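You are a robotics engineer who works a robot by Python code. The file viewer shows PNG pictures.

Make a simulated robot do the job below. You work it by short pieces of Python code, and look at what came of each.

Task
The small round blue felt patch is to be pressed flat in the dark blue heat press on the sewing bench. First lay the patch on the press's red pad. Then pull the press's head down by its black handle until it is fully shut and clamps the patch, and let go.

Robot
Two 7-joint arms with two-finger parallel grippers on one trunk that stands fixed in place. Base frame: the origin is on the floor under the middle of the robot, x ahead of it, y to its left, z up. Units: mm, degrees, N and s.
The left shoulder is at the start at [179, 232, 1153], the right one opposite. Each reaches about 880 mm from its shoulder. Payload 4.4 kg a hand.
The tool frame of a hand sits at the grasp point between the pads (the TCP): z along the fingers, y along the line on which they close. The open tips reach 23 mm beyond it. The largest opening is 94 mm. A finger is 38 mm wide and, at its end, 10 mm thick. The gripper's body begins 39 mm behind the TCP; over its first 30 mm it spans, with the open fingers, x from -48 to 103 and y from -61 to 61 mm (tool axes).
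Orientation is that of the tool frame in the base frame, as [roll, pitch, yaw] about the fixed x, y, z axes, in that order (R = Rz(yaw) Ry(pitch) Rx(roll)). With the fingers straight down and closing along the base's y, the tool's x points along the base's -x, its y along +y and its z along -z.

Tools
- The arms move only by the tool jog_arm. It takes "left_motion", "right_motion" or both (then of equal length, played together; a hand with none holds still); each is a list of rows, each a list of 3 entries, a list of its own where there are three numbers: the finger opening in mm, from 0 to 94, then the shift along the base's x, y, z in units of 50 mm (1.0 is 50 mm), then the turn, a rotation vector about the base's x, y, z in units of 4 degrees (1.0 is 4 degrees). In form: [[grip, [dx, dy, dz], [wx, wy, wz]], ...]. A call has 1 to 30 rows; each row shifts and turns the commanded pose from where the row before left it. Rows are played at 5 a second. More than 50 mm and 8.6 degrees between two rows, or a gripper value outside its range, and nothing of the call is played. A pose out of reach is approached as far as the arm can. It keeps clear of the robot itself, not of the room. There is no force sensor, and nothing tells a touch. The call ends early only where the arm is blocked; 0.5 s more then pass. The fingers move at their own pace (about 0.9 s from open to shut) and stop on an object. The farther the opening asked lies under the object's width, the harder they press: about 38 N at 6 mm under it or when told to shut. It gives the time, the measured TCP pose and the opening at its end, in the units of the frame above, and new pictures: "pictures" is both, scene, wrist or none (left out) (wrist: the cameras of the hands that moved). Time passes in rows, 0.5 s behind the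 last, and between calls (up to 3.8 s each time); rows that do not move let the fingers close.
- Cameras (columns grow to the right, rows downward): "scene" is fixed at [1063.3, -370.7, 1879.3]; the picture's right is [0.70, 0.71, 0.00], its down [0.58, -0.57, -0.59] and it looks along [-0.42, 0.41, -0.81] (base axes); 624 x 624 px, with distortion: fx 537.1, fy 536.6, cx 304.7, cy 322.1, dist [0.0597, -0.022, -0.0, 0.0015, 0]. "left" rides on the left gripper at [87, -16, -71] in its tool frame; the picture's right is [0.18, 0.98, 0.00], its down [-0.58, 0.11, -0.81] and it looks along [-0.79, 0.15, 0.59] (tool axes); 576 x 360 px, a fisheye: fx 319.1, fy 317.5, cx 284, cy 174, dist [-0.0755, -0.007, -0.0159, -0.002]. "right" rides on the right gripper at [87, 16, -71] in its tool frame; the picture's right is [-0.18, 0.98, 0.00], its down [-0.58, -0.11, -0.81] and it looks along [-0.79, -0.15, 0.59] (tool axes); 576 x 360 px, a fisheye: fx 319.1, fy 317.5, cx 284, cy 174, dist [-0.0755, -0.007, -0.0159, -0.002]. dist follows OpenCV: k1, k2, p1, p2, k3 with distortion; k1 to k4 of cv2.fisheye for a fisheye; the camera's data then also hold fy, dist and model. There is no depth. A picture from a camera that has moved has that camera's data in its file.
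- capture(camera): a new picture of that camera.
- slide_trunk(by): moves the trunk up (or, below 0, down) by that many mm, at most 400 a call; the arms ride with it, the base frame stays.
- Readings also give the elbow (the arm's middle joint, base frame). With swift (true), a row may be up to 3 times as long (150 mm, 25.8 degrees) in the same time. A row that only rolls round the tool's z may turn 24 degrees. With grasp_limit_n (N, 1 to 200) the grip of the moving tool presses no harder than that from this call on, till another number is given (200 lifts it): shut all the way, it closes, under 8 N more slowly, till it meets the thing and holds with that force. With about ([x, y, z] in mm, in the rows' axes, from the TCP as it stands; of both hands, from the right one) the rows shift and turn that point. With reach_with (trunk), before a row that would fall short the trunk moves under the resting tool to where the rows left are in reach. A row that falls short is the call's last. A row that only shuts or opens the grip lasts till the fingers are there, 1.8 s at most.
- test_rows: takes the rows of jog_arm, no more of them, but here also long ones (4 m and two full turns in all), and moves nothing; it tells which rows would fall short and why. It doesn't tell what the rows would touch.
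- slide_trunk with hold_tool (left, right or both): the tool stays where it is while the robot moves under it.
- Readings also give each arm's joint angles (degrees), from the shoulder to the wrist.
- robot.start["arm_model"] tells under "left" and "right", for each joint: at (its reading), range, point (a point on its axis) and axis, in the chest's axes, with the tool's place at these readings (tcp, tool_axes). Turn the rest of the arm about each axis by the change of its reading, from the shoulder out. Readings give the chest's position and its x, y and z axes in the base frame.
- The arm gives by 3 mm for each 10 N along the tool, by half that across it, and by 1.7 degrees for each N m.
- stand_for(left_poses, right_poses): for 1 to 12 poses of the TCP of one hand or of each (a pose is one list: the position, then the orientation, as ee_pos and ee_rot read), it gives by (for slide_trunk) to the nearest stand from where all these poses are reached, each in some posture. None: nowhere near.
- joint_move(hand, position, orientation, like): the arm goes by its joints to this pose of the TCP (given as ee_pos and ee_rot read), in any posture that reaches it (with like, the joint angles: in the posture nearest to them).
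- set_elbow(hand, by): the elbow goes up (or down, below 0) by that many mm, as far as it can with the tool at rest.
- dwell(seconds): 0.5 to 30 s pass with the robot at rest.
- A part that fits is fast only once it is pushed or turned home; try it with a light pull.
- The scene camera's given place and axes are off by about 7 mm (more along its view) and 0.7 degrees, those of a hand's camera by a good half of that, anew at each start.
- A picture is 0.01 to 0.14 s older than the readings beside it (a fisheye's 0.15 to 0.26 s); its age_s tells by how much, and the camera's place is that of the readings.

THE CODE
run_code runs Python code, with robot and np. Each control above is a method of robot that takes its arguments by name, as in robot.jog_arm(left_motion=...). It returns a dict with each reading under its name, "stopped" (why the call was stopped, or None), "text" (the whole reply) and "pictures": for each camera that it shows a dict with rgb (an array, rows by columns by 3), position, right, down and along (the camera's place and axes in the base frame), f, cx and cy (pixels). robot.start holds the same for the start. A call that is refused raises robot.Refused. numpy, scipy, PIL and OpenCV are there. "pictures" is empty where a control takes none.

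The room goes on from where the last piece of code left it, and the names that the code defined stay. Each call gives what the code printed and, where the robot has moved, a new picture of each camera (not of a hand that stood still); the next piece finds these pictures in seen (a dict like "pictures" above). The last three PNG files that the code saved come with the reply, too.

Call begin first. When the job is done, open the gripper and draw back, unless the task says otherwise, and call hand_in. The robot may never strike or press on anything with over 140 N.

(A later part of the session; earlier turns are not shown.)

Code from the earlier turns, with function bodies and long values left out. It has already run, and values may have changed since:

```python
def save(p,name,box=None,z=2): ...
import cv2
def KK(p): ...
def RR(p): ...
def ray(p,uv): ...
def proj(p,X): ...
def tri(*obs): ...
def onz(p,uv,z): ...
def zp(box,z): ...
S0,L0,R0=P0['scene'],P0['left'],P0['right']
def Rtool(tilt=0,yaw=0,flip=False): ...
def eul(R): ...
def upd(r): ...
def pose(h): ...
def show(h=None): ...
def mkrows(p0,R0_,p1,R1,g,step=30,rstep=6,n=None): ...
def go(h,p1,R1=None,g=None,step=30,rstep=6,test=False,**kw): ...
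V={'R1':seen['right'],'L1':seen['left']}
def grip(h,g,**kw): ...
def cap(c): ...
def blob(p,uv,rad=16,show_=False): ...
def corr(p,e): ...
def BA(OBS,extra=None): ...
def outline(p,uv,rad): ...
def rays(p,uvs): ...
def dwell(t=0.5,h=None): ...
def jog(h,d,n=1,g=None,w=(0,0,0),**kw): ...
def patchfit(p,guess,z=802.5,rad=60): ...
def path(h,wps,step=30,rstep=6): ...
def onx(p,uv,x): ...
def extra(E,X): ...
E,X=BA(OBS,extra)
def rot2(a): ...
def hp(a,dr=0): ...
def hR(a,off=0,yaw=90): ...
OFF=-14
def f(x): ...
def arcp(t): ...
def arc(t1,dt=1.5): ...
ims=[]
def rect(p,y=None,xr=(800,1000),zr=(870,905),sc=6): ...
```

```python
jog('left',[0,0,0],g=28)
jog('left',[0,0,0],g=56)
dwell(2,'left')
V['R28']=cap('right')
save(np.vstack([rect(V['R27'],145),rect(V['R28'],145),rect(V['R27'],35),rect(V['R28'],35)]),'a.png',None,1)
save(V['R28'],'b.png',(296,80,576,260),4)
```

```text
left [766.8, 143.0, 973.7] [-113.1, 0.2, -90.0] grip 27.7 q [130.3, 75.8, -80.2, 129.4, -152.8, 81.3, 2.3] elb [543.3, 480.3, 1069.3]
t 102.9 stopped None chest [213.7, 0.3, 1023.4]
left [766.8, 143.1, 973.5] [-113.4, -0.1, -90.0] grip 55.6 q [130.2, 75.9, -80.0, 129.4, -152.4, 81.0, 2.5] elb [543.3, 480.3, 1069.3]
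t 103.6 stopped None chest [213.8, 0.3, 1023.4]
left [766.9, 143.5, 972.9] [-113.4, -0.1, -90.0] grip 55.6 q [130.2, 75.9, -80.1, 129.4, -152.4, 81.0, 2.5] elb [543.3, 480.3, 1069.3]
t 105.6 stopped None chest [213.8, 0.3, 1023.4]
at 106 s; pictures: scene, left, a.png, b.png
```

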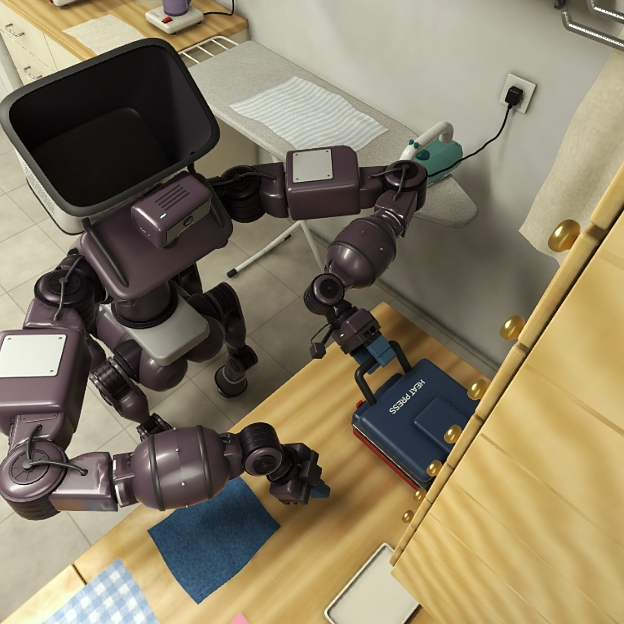

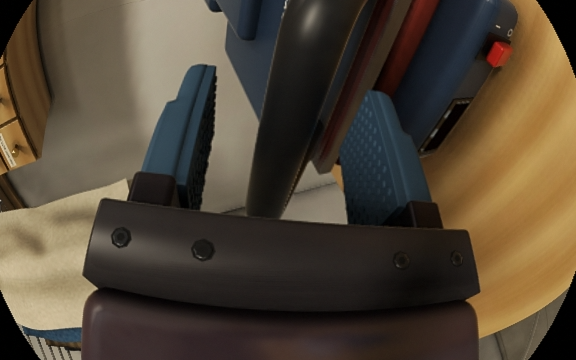

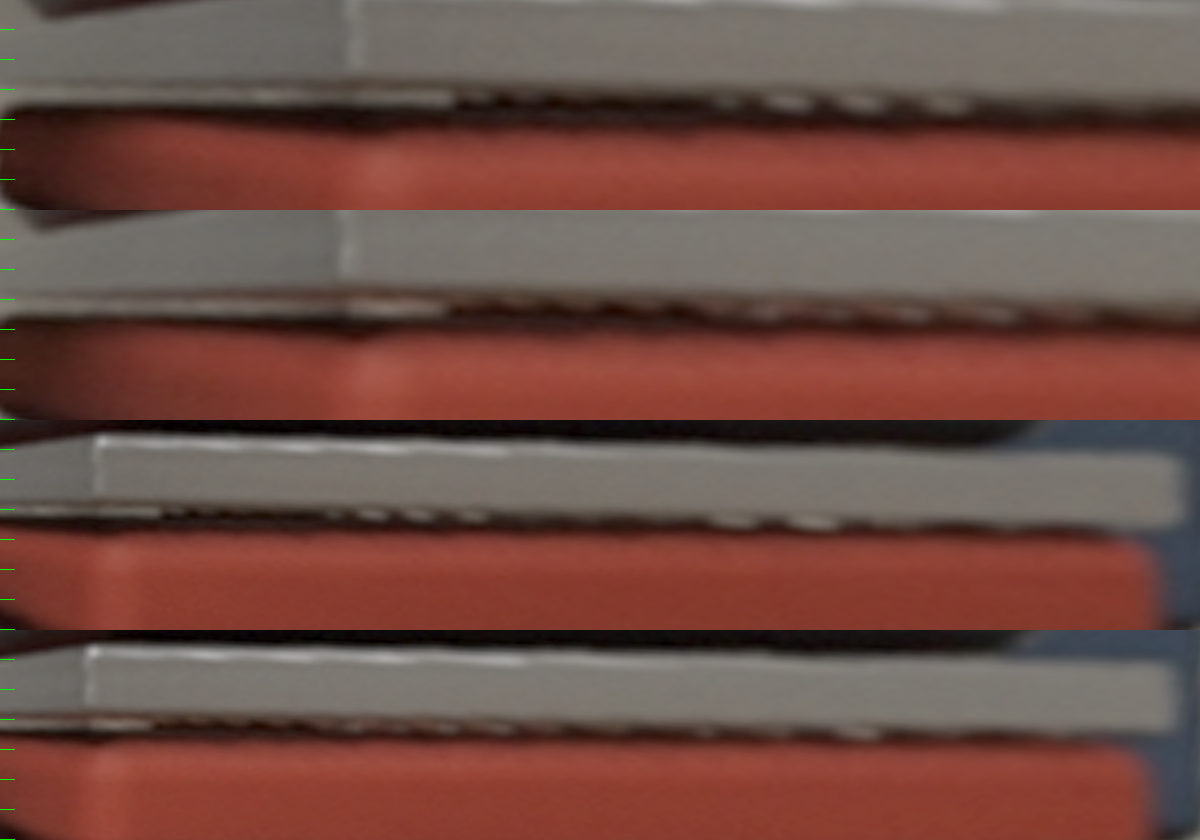

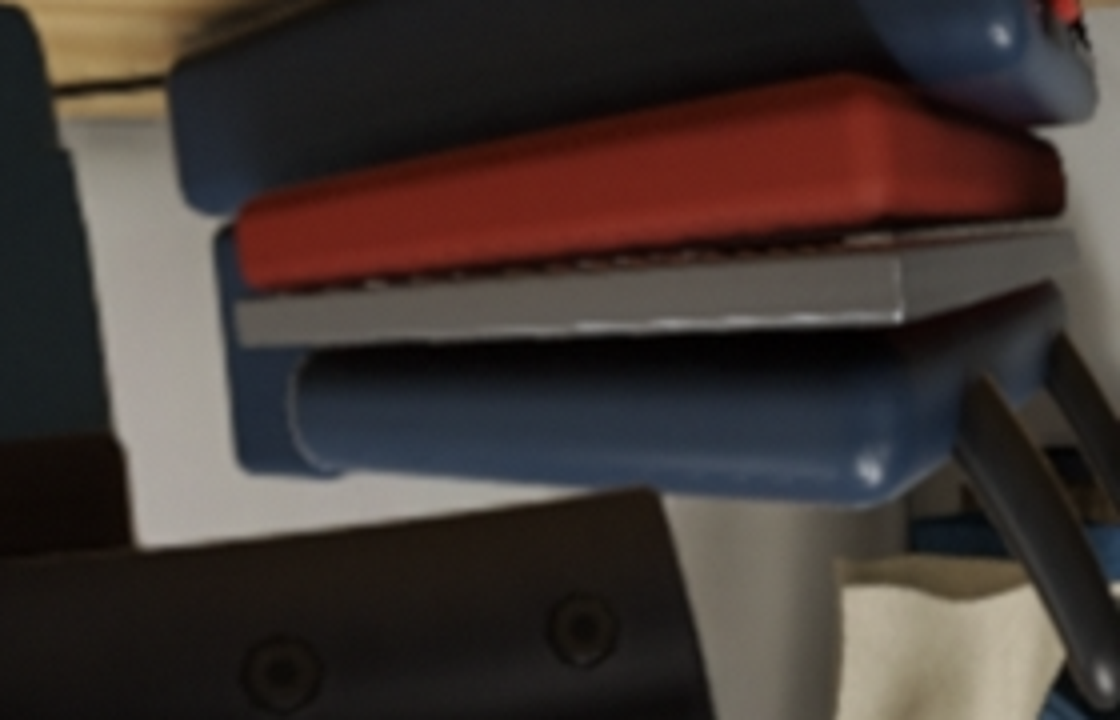

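```python
p,R=pose('left')
wps=[(p-55*R[:,2],R),([700,190,1090],hR(150,OFF))]
print(robot.test_rows(left_motion=path('left',wps,20,4))['text'])
go('left',p-55*R[:,2],R,step=12)
V['L11']=cap('left')
```

```text
every row is in reach
left [716.5, 143.1, 993.9] [-113.5, -0.1, -90.0] grip 55.6 q [132.0, 77.7, -78.1, 137.7, -148.9, 87.7, 4.3] elb [534.2, 486.1, 1082.1]
t 107.2 stopped None chest [212.2, 0.7, 1025.2]
at 107 s; pictures: scene, left
```

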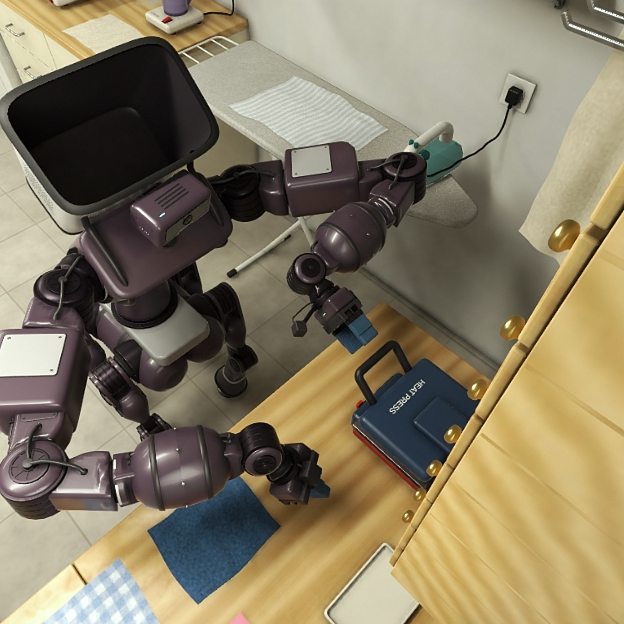

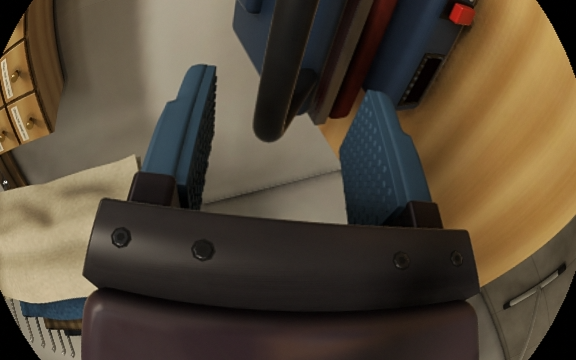

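```python
go('left',[690,190,1110],hR(150,OFF),g=94,step=20,rstep=4)
go('right',[880,-60,881],Rtool(38,42),test=True)
go('right',[880,-60,881],Rtool(38,42),step=12,rstep=3)
dwell(2,'right')
V['R29']=cap('right');print(V['R29']['position'])
save(np.vstack([rect(V['R29'],145,xr=(830,980),zr=(875,900),sc=8),rect(V['R29'],35,xr=(805,955),zr=(875,900),sc=8)]),'a.png',None,1)
save(V['R29'],'b.png',(296,80,576,260),4)
```

```text
left [689.8, 188.9, 1109.5] [-134.2, 0.1, -90.2] grip 93.6 q [148.6, 86.5, -69.0, 128.8, -104.5, 89.5, -15.6] elb [486.5, 515.3, 1143.6]
t 109.1 stopped None chest [213.1, 0.0, 1022.8]
every row is in reach
right [879.1, -60.3, 880.7] [-179.9, 38.2, -138.1] grip 0.0 q [127.7, 61.0, -79.5, 90.9, -101.5, 49.7, -157.7] elb [593.9, -407.0, 1031.2]
t 110.5 stopped None chest [213.4, -0.1, 1022.8]
right [878.9, -60.4, 881.1] [-179.8, 38.2, -138.1] grip 0.0 q [127.7, 61.0, -79.5, 91.0, -101.7, 49.6, -157.5] elb [601.1, -407.1, 1030.3]
t 112.5 stopped None chest [213.2, 0.0, 1022.9]
[ 784.3 -124.6  884.2]
at 112 s; pictures: scene, right, left, a.png, b.png
```

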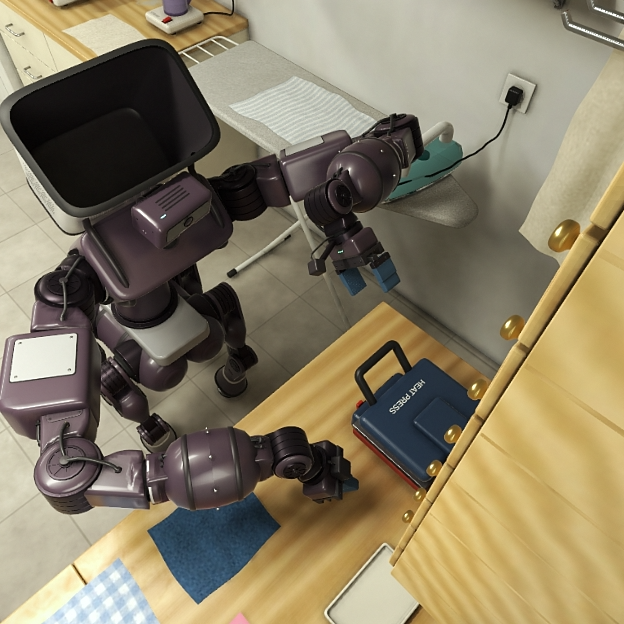

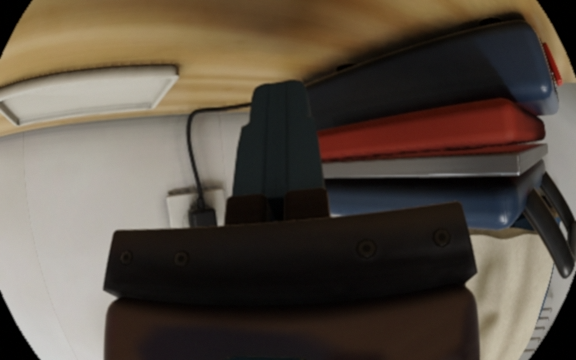

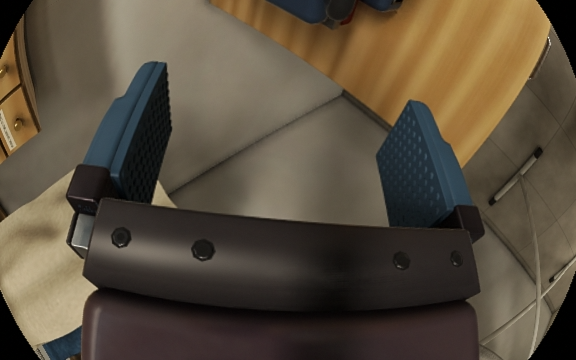

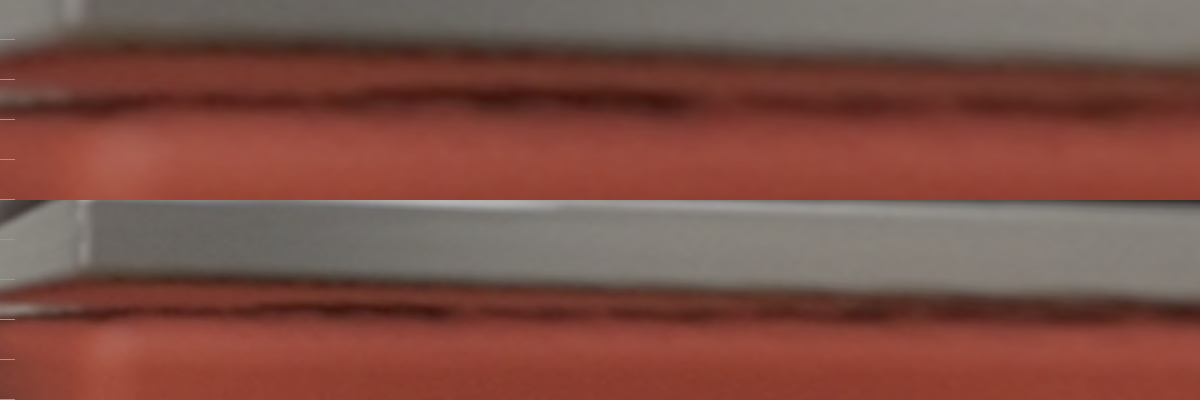

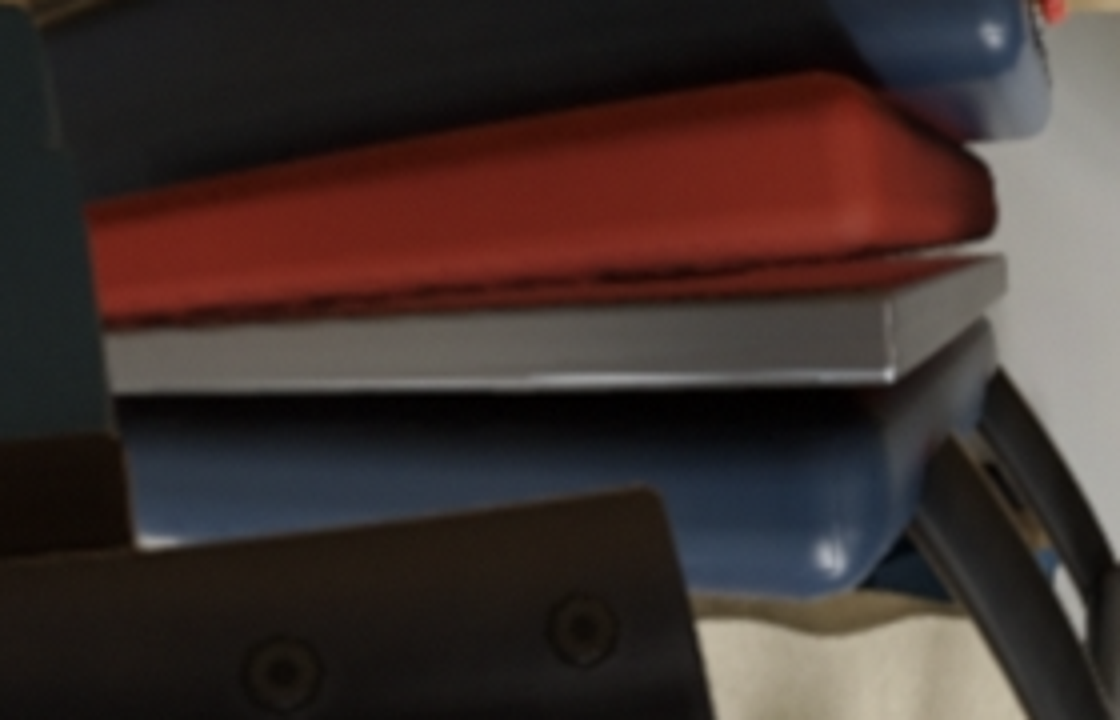

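```python
ims=[]
for i in range(4):
    jog('right',[0,0,2]);upd(robot.dwell(seconds=.7));q=cap('right');print(q['position'])
    ims.append(rect(q,145,xr=(830,980),zr=(875,900),sc=8))
save(np.vstack(ims),'a.png',None,1)
```

```text
right [878.4, -60.5, 883.2] [-179.8, 38.3, -138.1] grip 0.0 q [127.8, 61.1, -79.4, 91.0, -101.5, 49.8, -157.6] elb [598.9, -409.0, 1033.2]
t 112.9 stopped None chest [213.1, 0.0, 1022.9]
[ 785.2 -124.5  886.3]
right [879.5, -60.5, 885.2] [-179.8, 38.3, -138.1] grip 0.0 q [128.0, 61.0, -79.3, 90.9, -101.3, 50.0, -157.7] elb [598.2, -406.7, 1030.0]
t 114.2 stopped None chest [213.1, -0.1, 1022.9]
[ 784.7 -125.1  889.2]
right [879.0, -60.9, 887.4] [-179.8, 38.3, -138.1] grip 0.0 q [128.2, 61.1, -79.2, 90.9, -101.2, 50.2, -157.8] elb [597.4, -406.6, 1034.5]
t 115.4 stopped None chest [213.1, 0.0, 1022.9]
[ 785.3 -124.   889.9]
right [880.4, -60.7, 889.5] [-179.8, 38.2, -138.1] grip 0.0 q [128.3, 61.1, -79.2, 90.9, -101.0, 50.4, -157.9] elb [597.4, -405.7, 1033.4]
t 116.6 stopped None chest [213.1, 0.0, 1022.9]
[ 785.  -124.2  892.1]
at 117 s; pictures: scene, right, a.png
```

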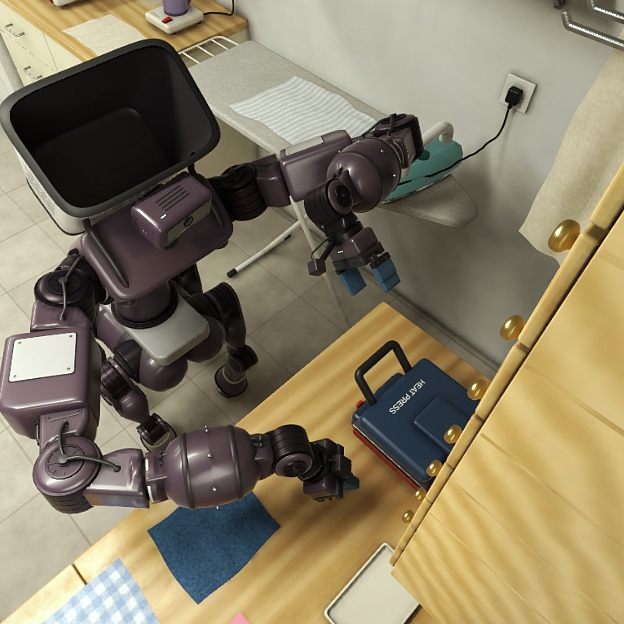

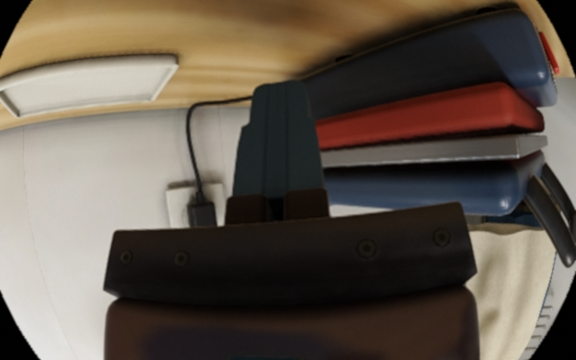

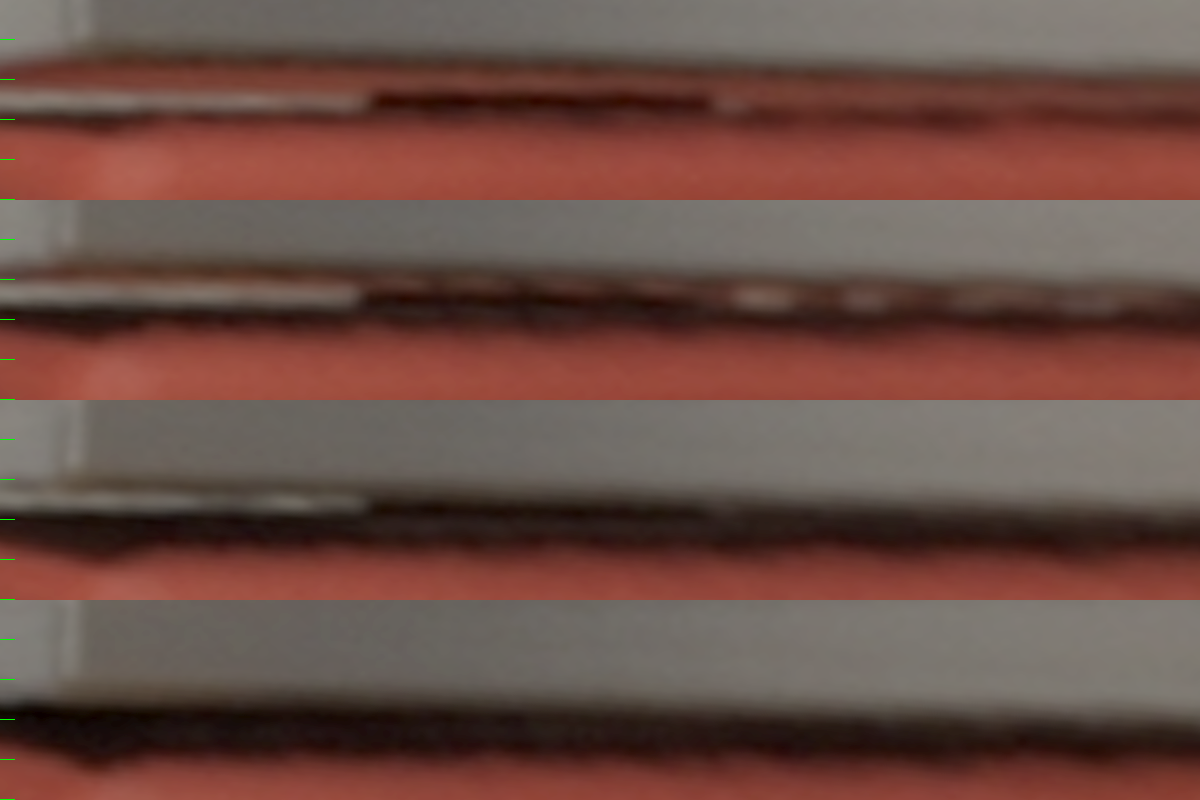

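```python
go('right',[820,-140,960],Rtool(30,25),step=20,rstep=4)
go('right',[690,-200,1080],Rtool(20,0),g=94,step=25,rstep=5)
dwell(5)
Sf=cap('scene');Rf=cap('right')
save(np.hstack([S0['rgb'],Sf['rgb']]),'a.png',None,1.3)
```

```text
right [819.6, -140.6, 960.2] [179.8, 29.7, -154.8] grip 0.0 q [135.1, 73.1, -78.7, 104.2, -98.4, 67.5, -140.2] elb [554.3, -461.2, 1088.4]
t 119.2 stopped None chest [213.9, 0.6, 1024.5]
right [689.2, -200.9, 1081.8] [-180.0, 20.2, -179.8] grip 93.7 q [149.8, 84.4, -74.6, 118.3, -82.8, 94.1, -113.0] elb [489.6, -506.5, 1148.5]
t 121.9 stopped None chest [211.0, 0.5, 1024.6]
left [690.0, 189.6, 1109.5] [-134.2, 0.1, -90.2] grip 93.6 q [147.9, 86.4, -69.4, 128.9, -104.9, 89.1, -15.4] elb [480.9, 514.6, 1144.2]
right [688.7, -199.7, 1081.4] [-180.0, 20.2, -179.8] grip 93.7 q [149.8, 84.4, -74.5, 118.2, -82.8, 94.2, -113.0] elb [489.6, -506.5, 1148.5]
t 126.9 stopped None chest [211.0, 0.5, 1024.6]
at 127 s; pictures: scene, right, a.png
```

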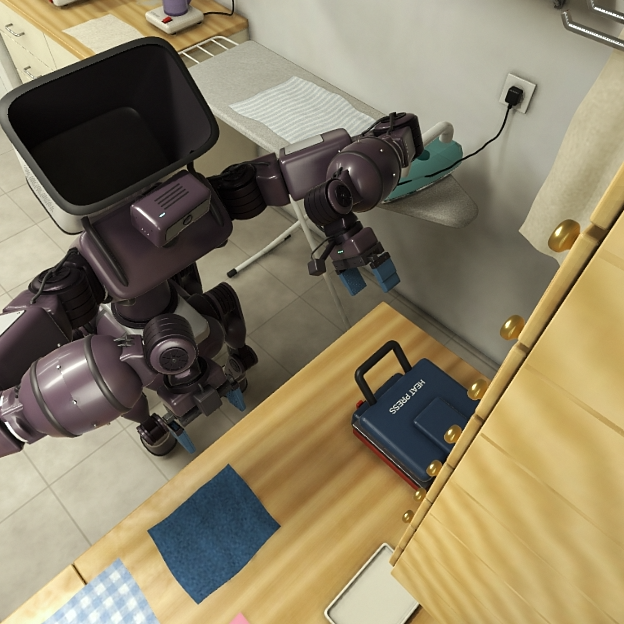

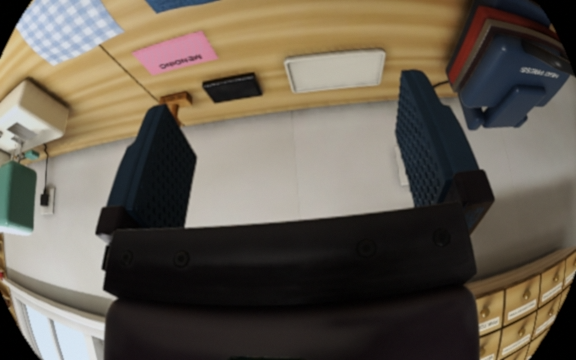

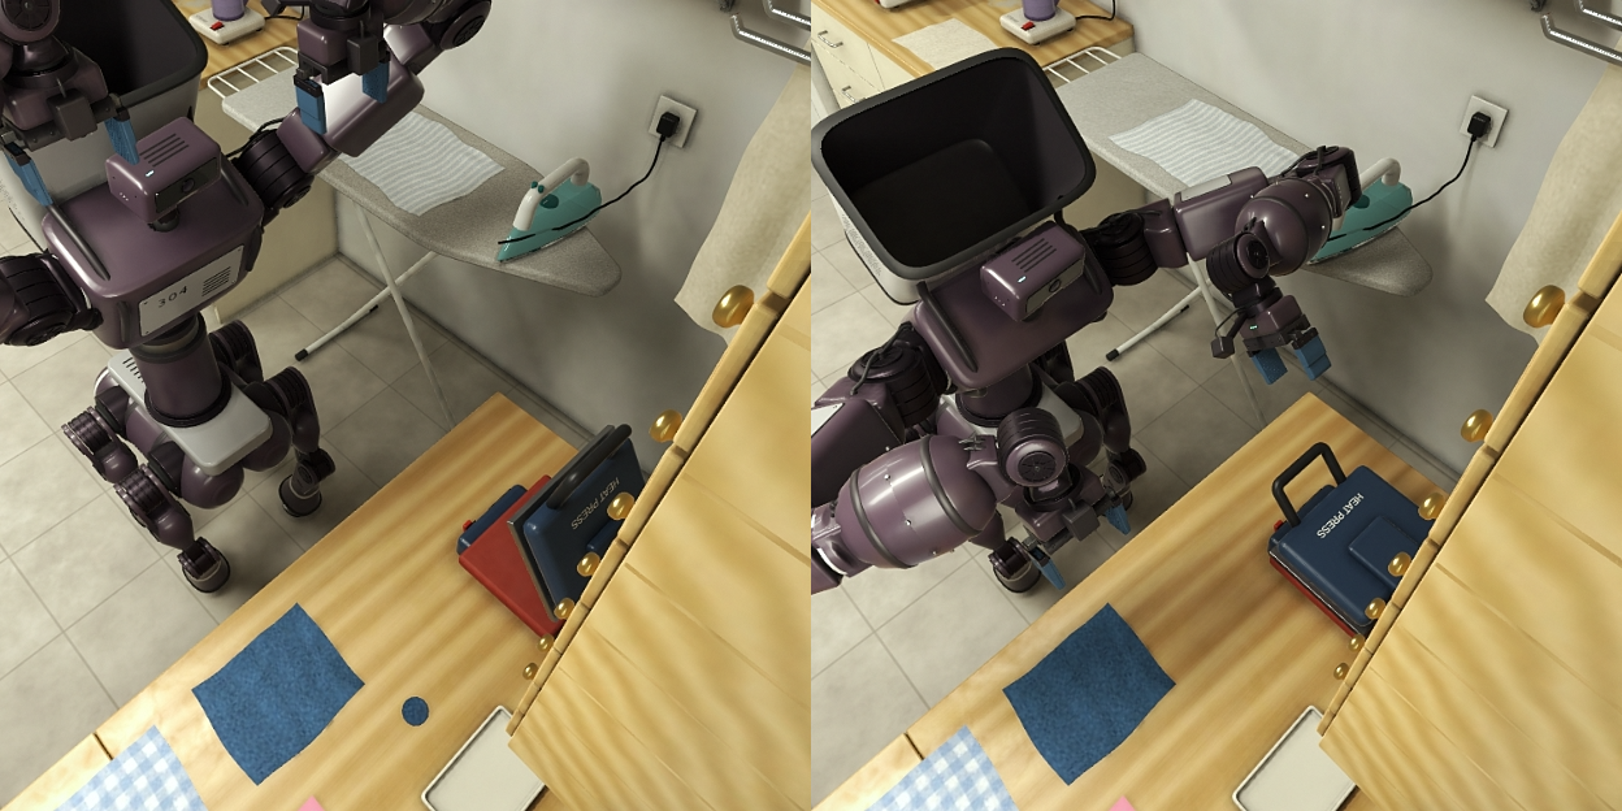

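Request:
hand_in()

```text
Handed in.
```

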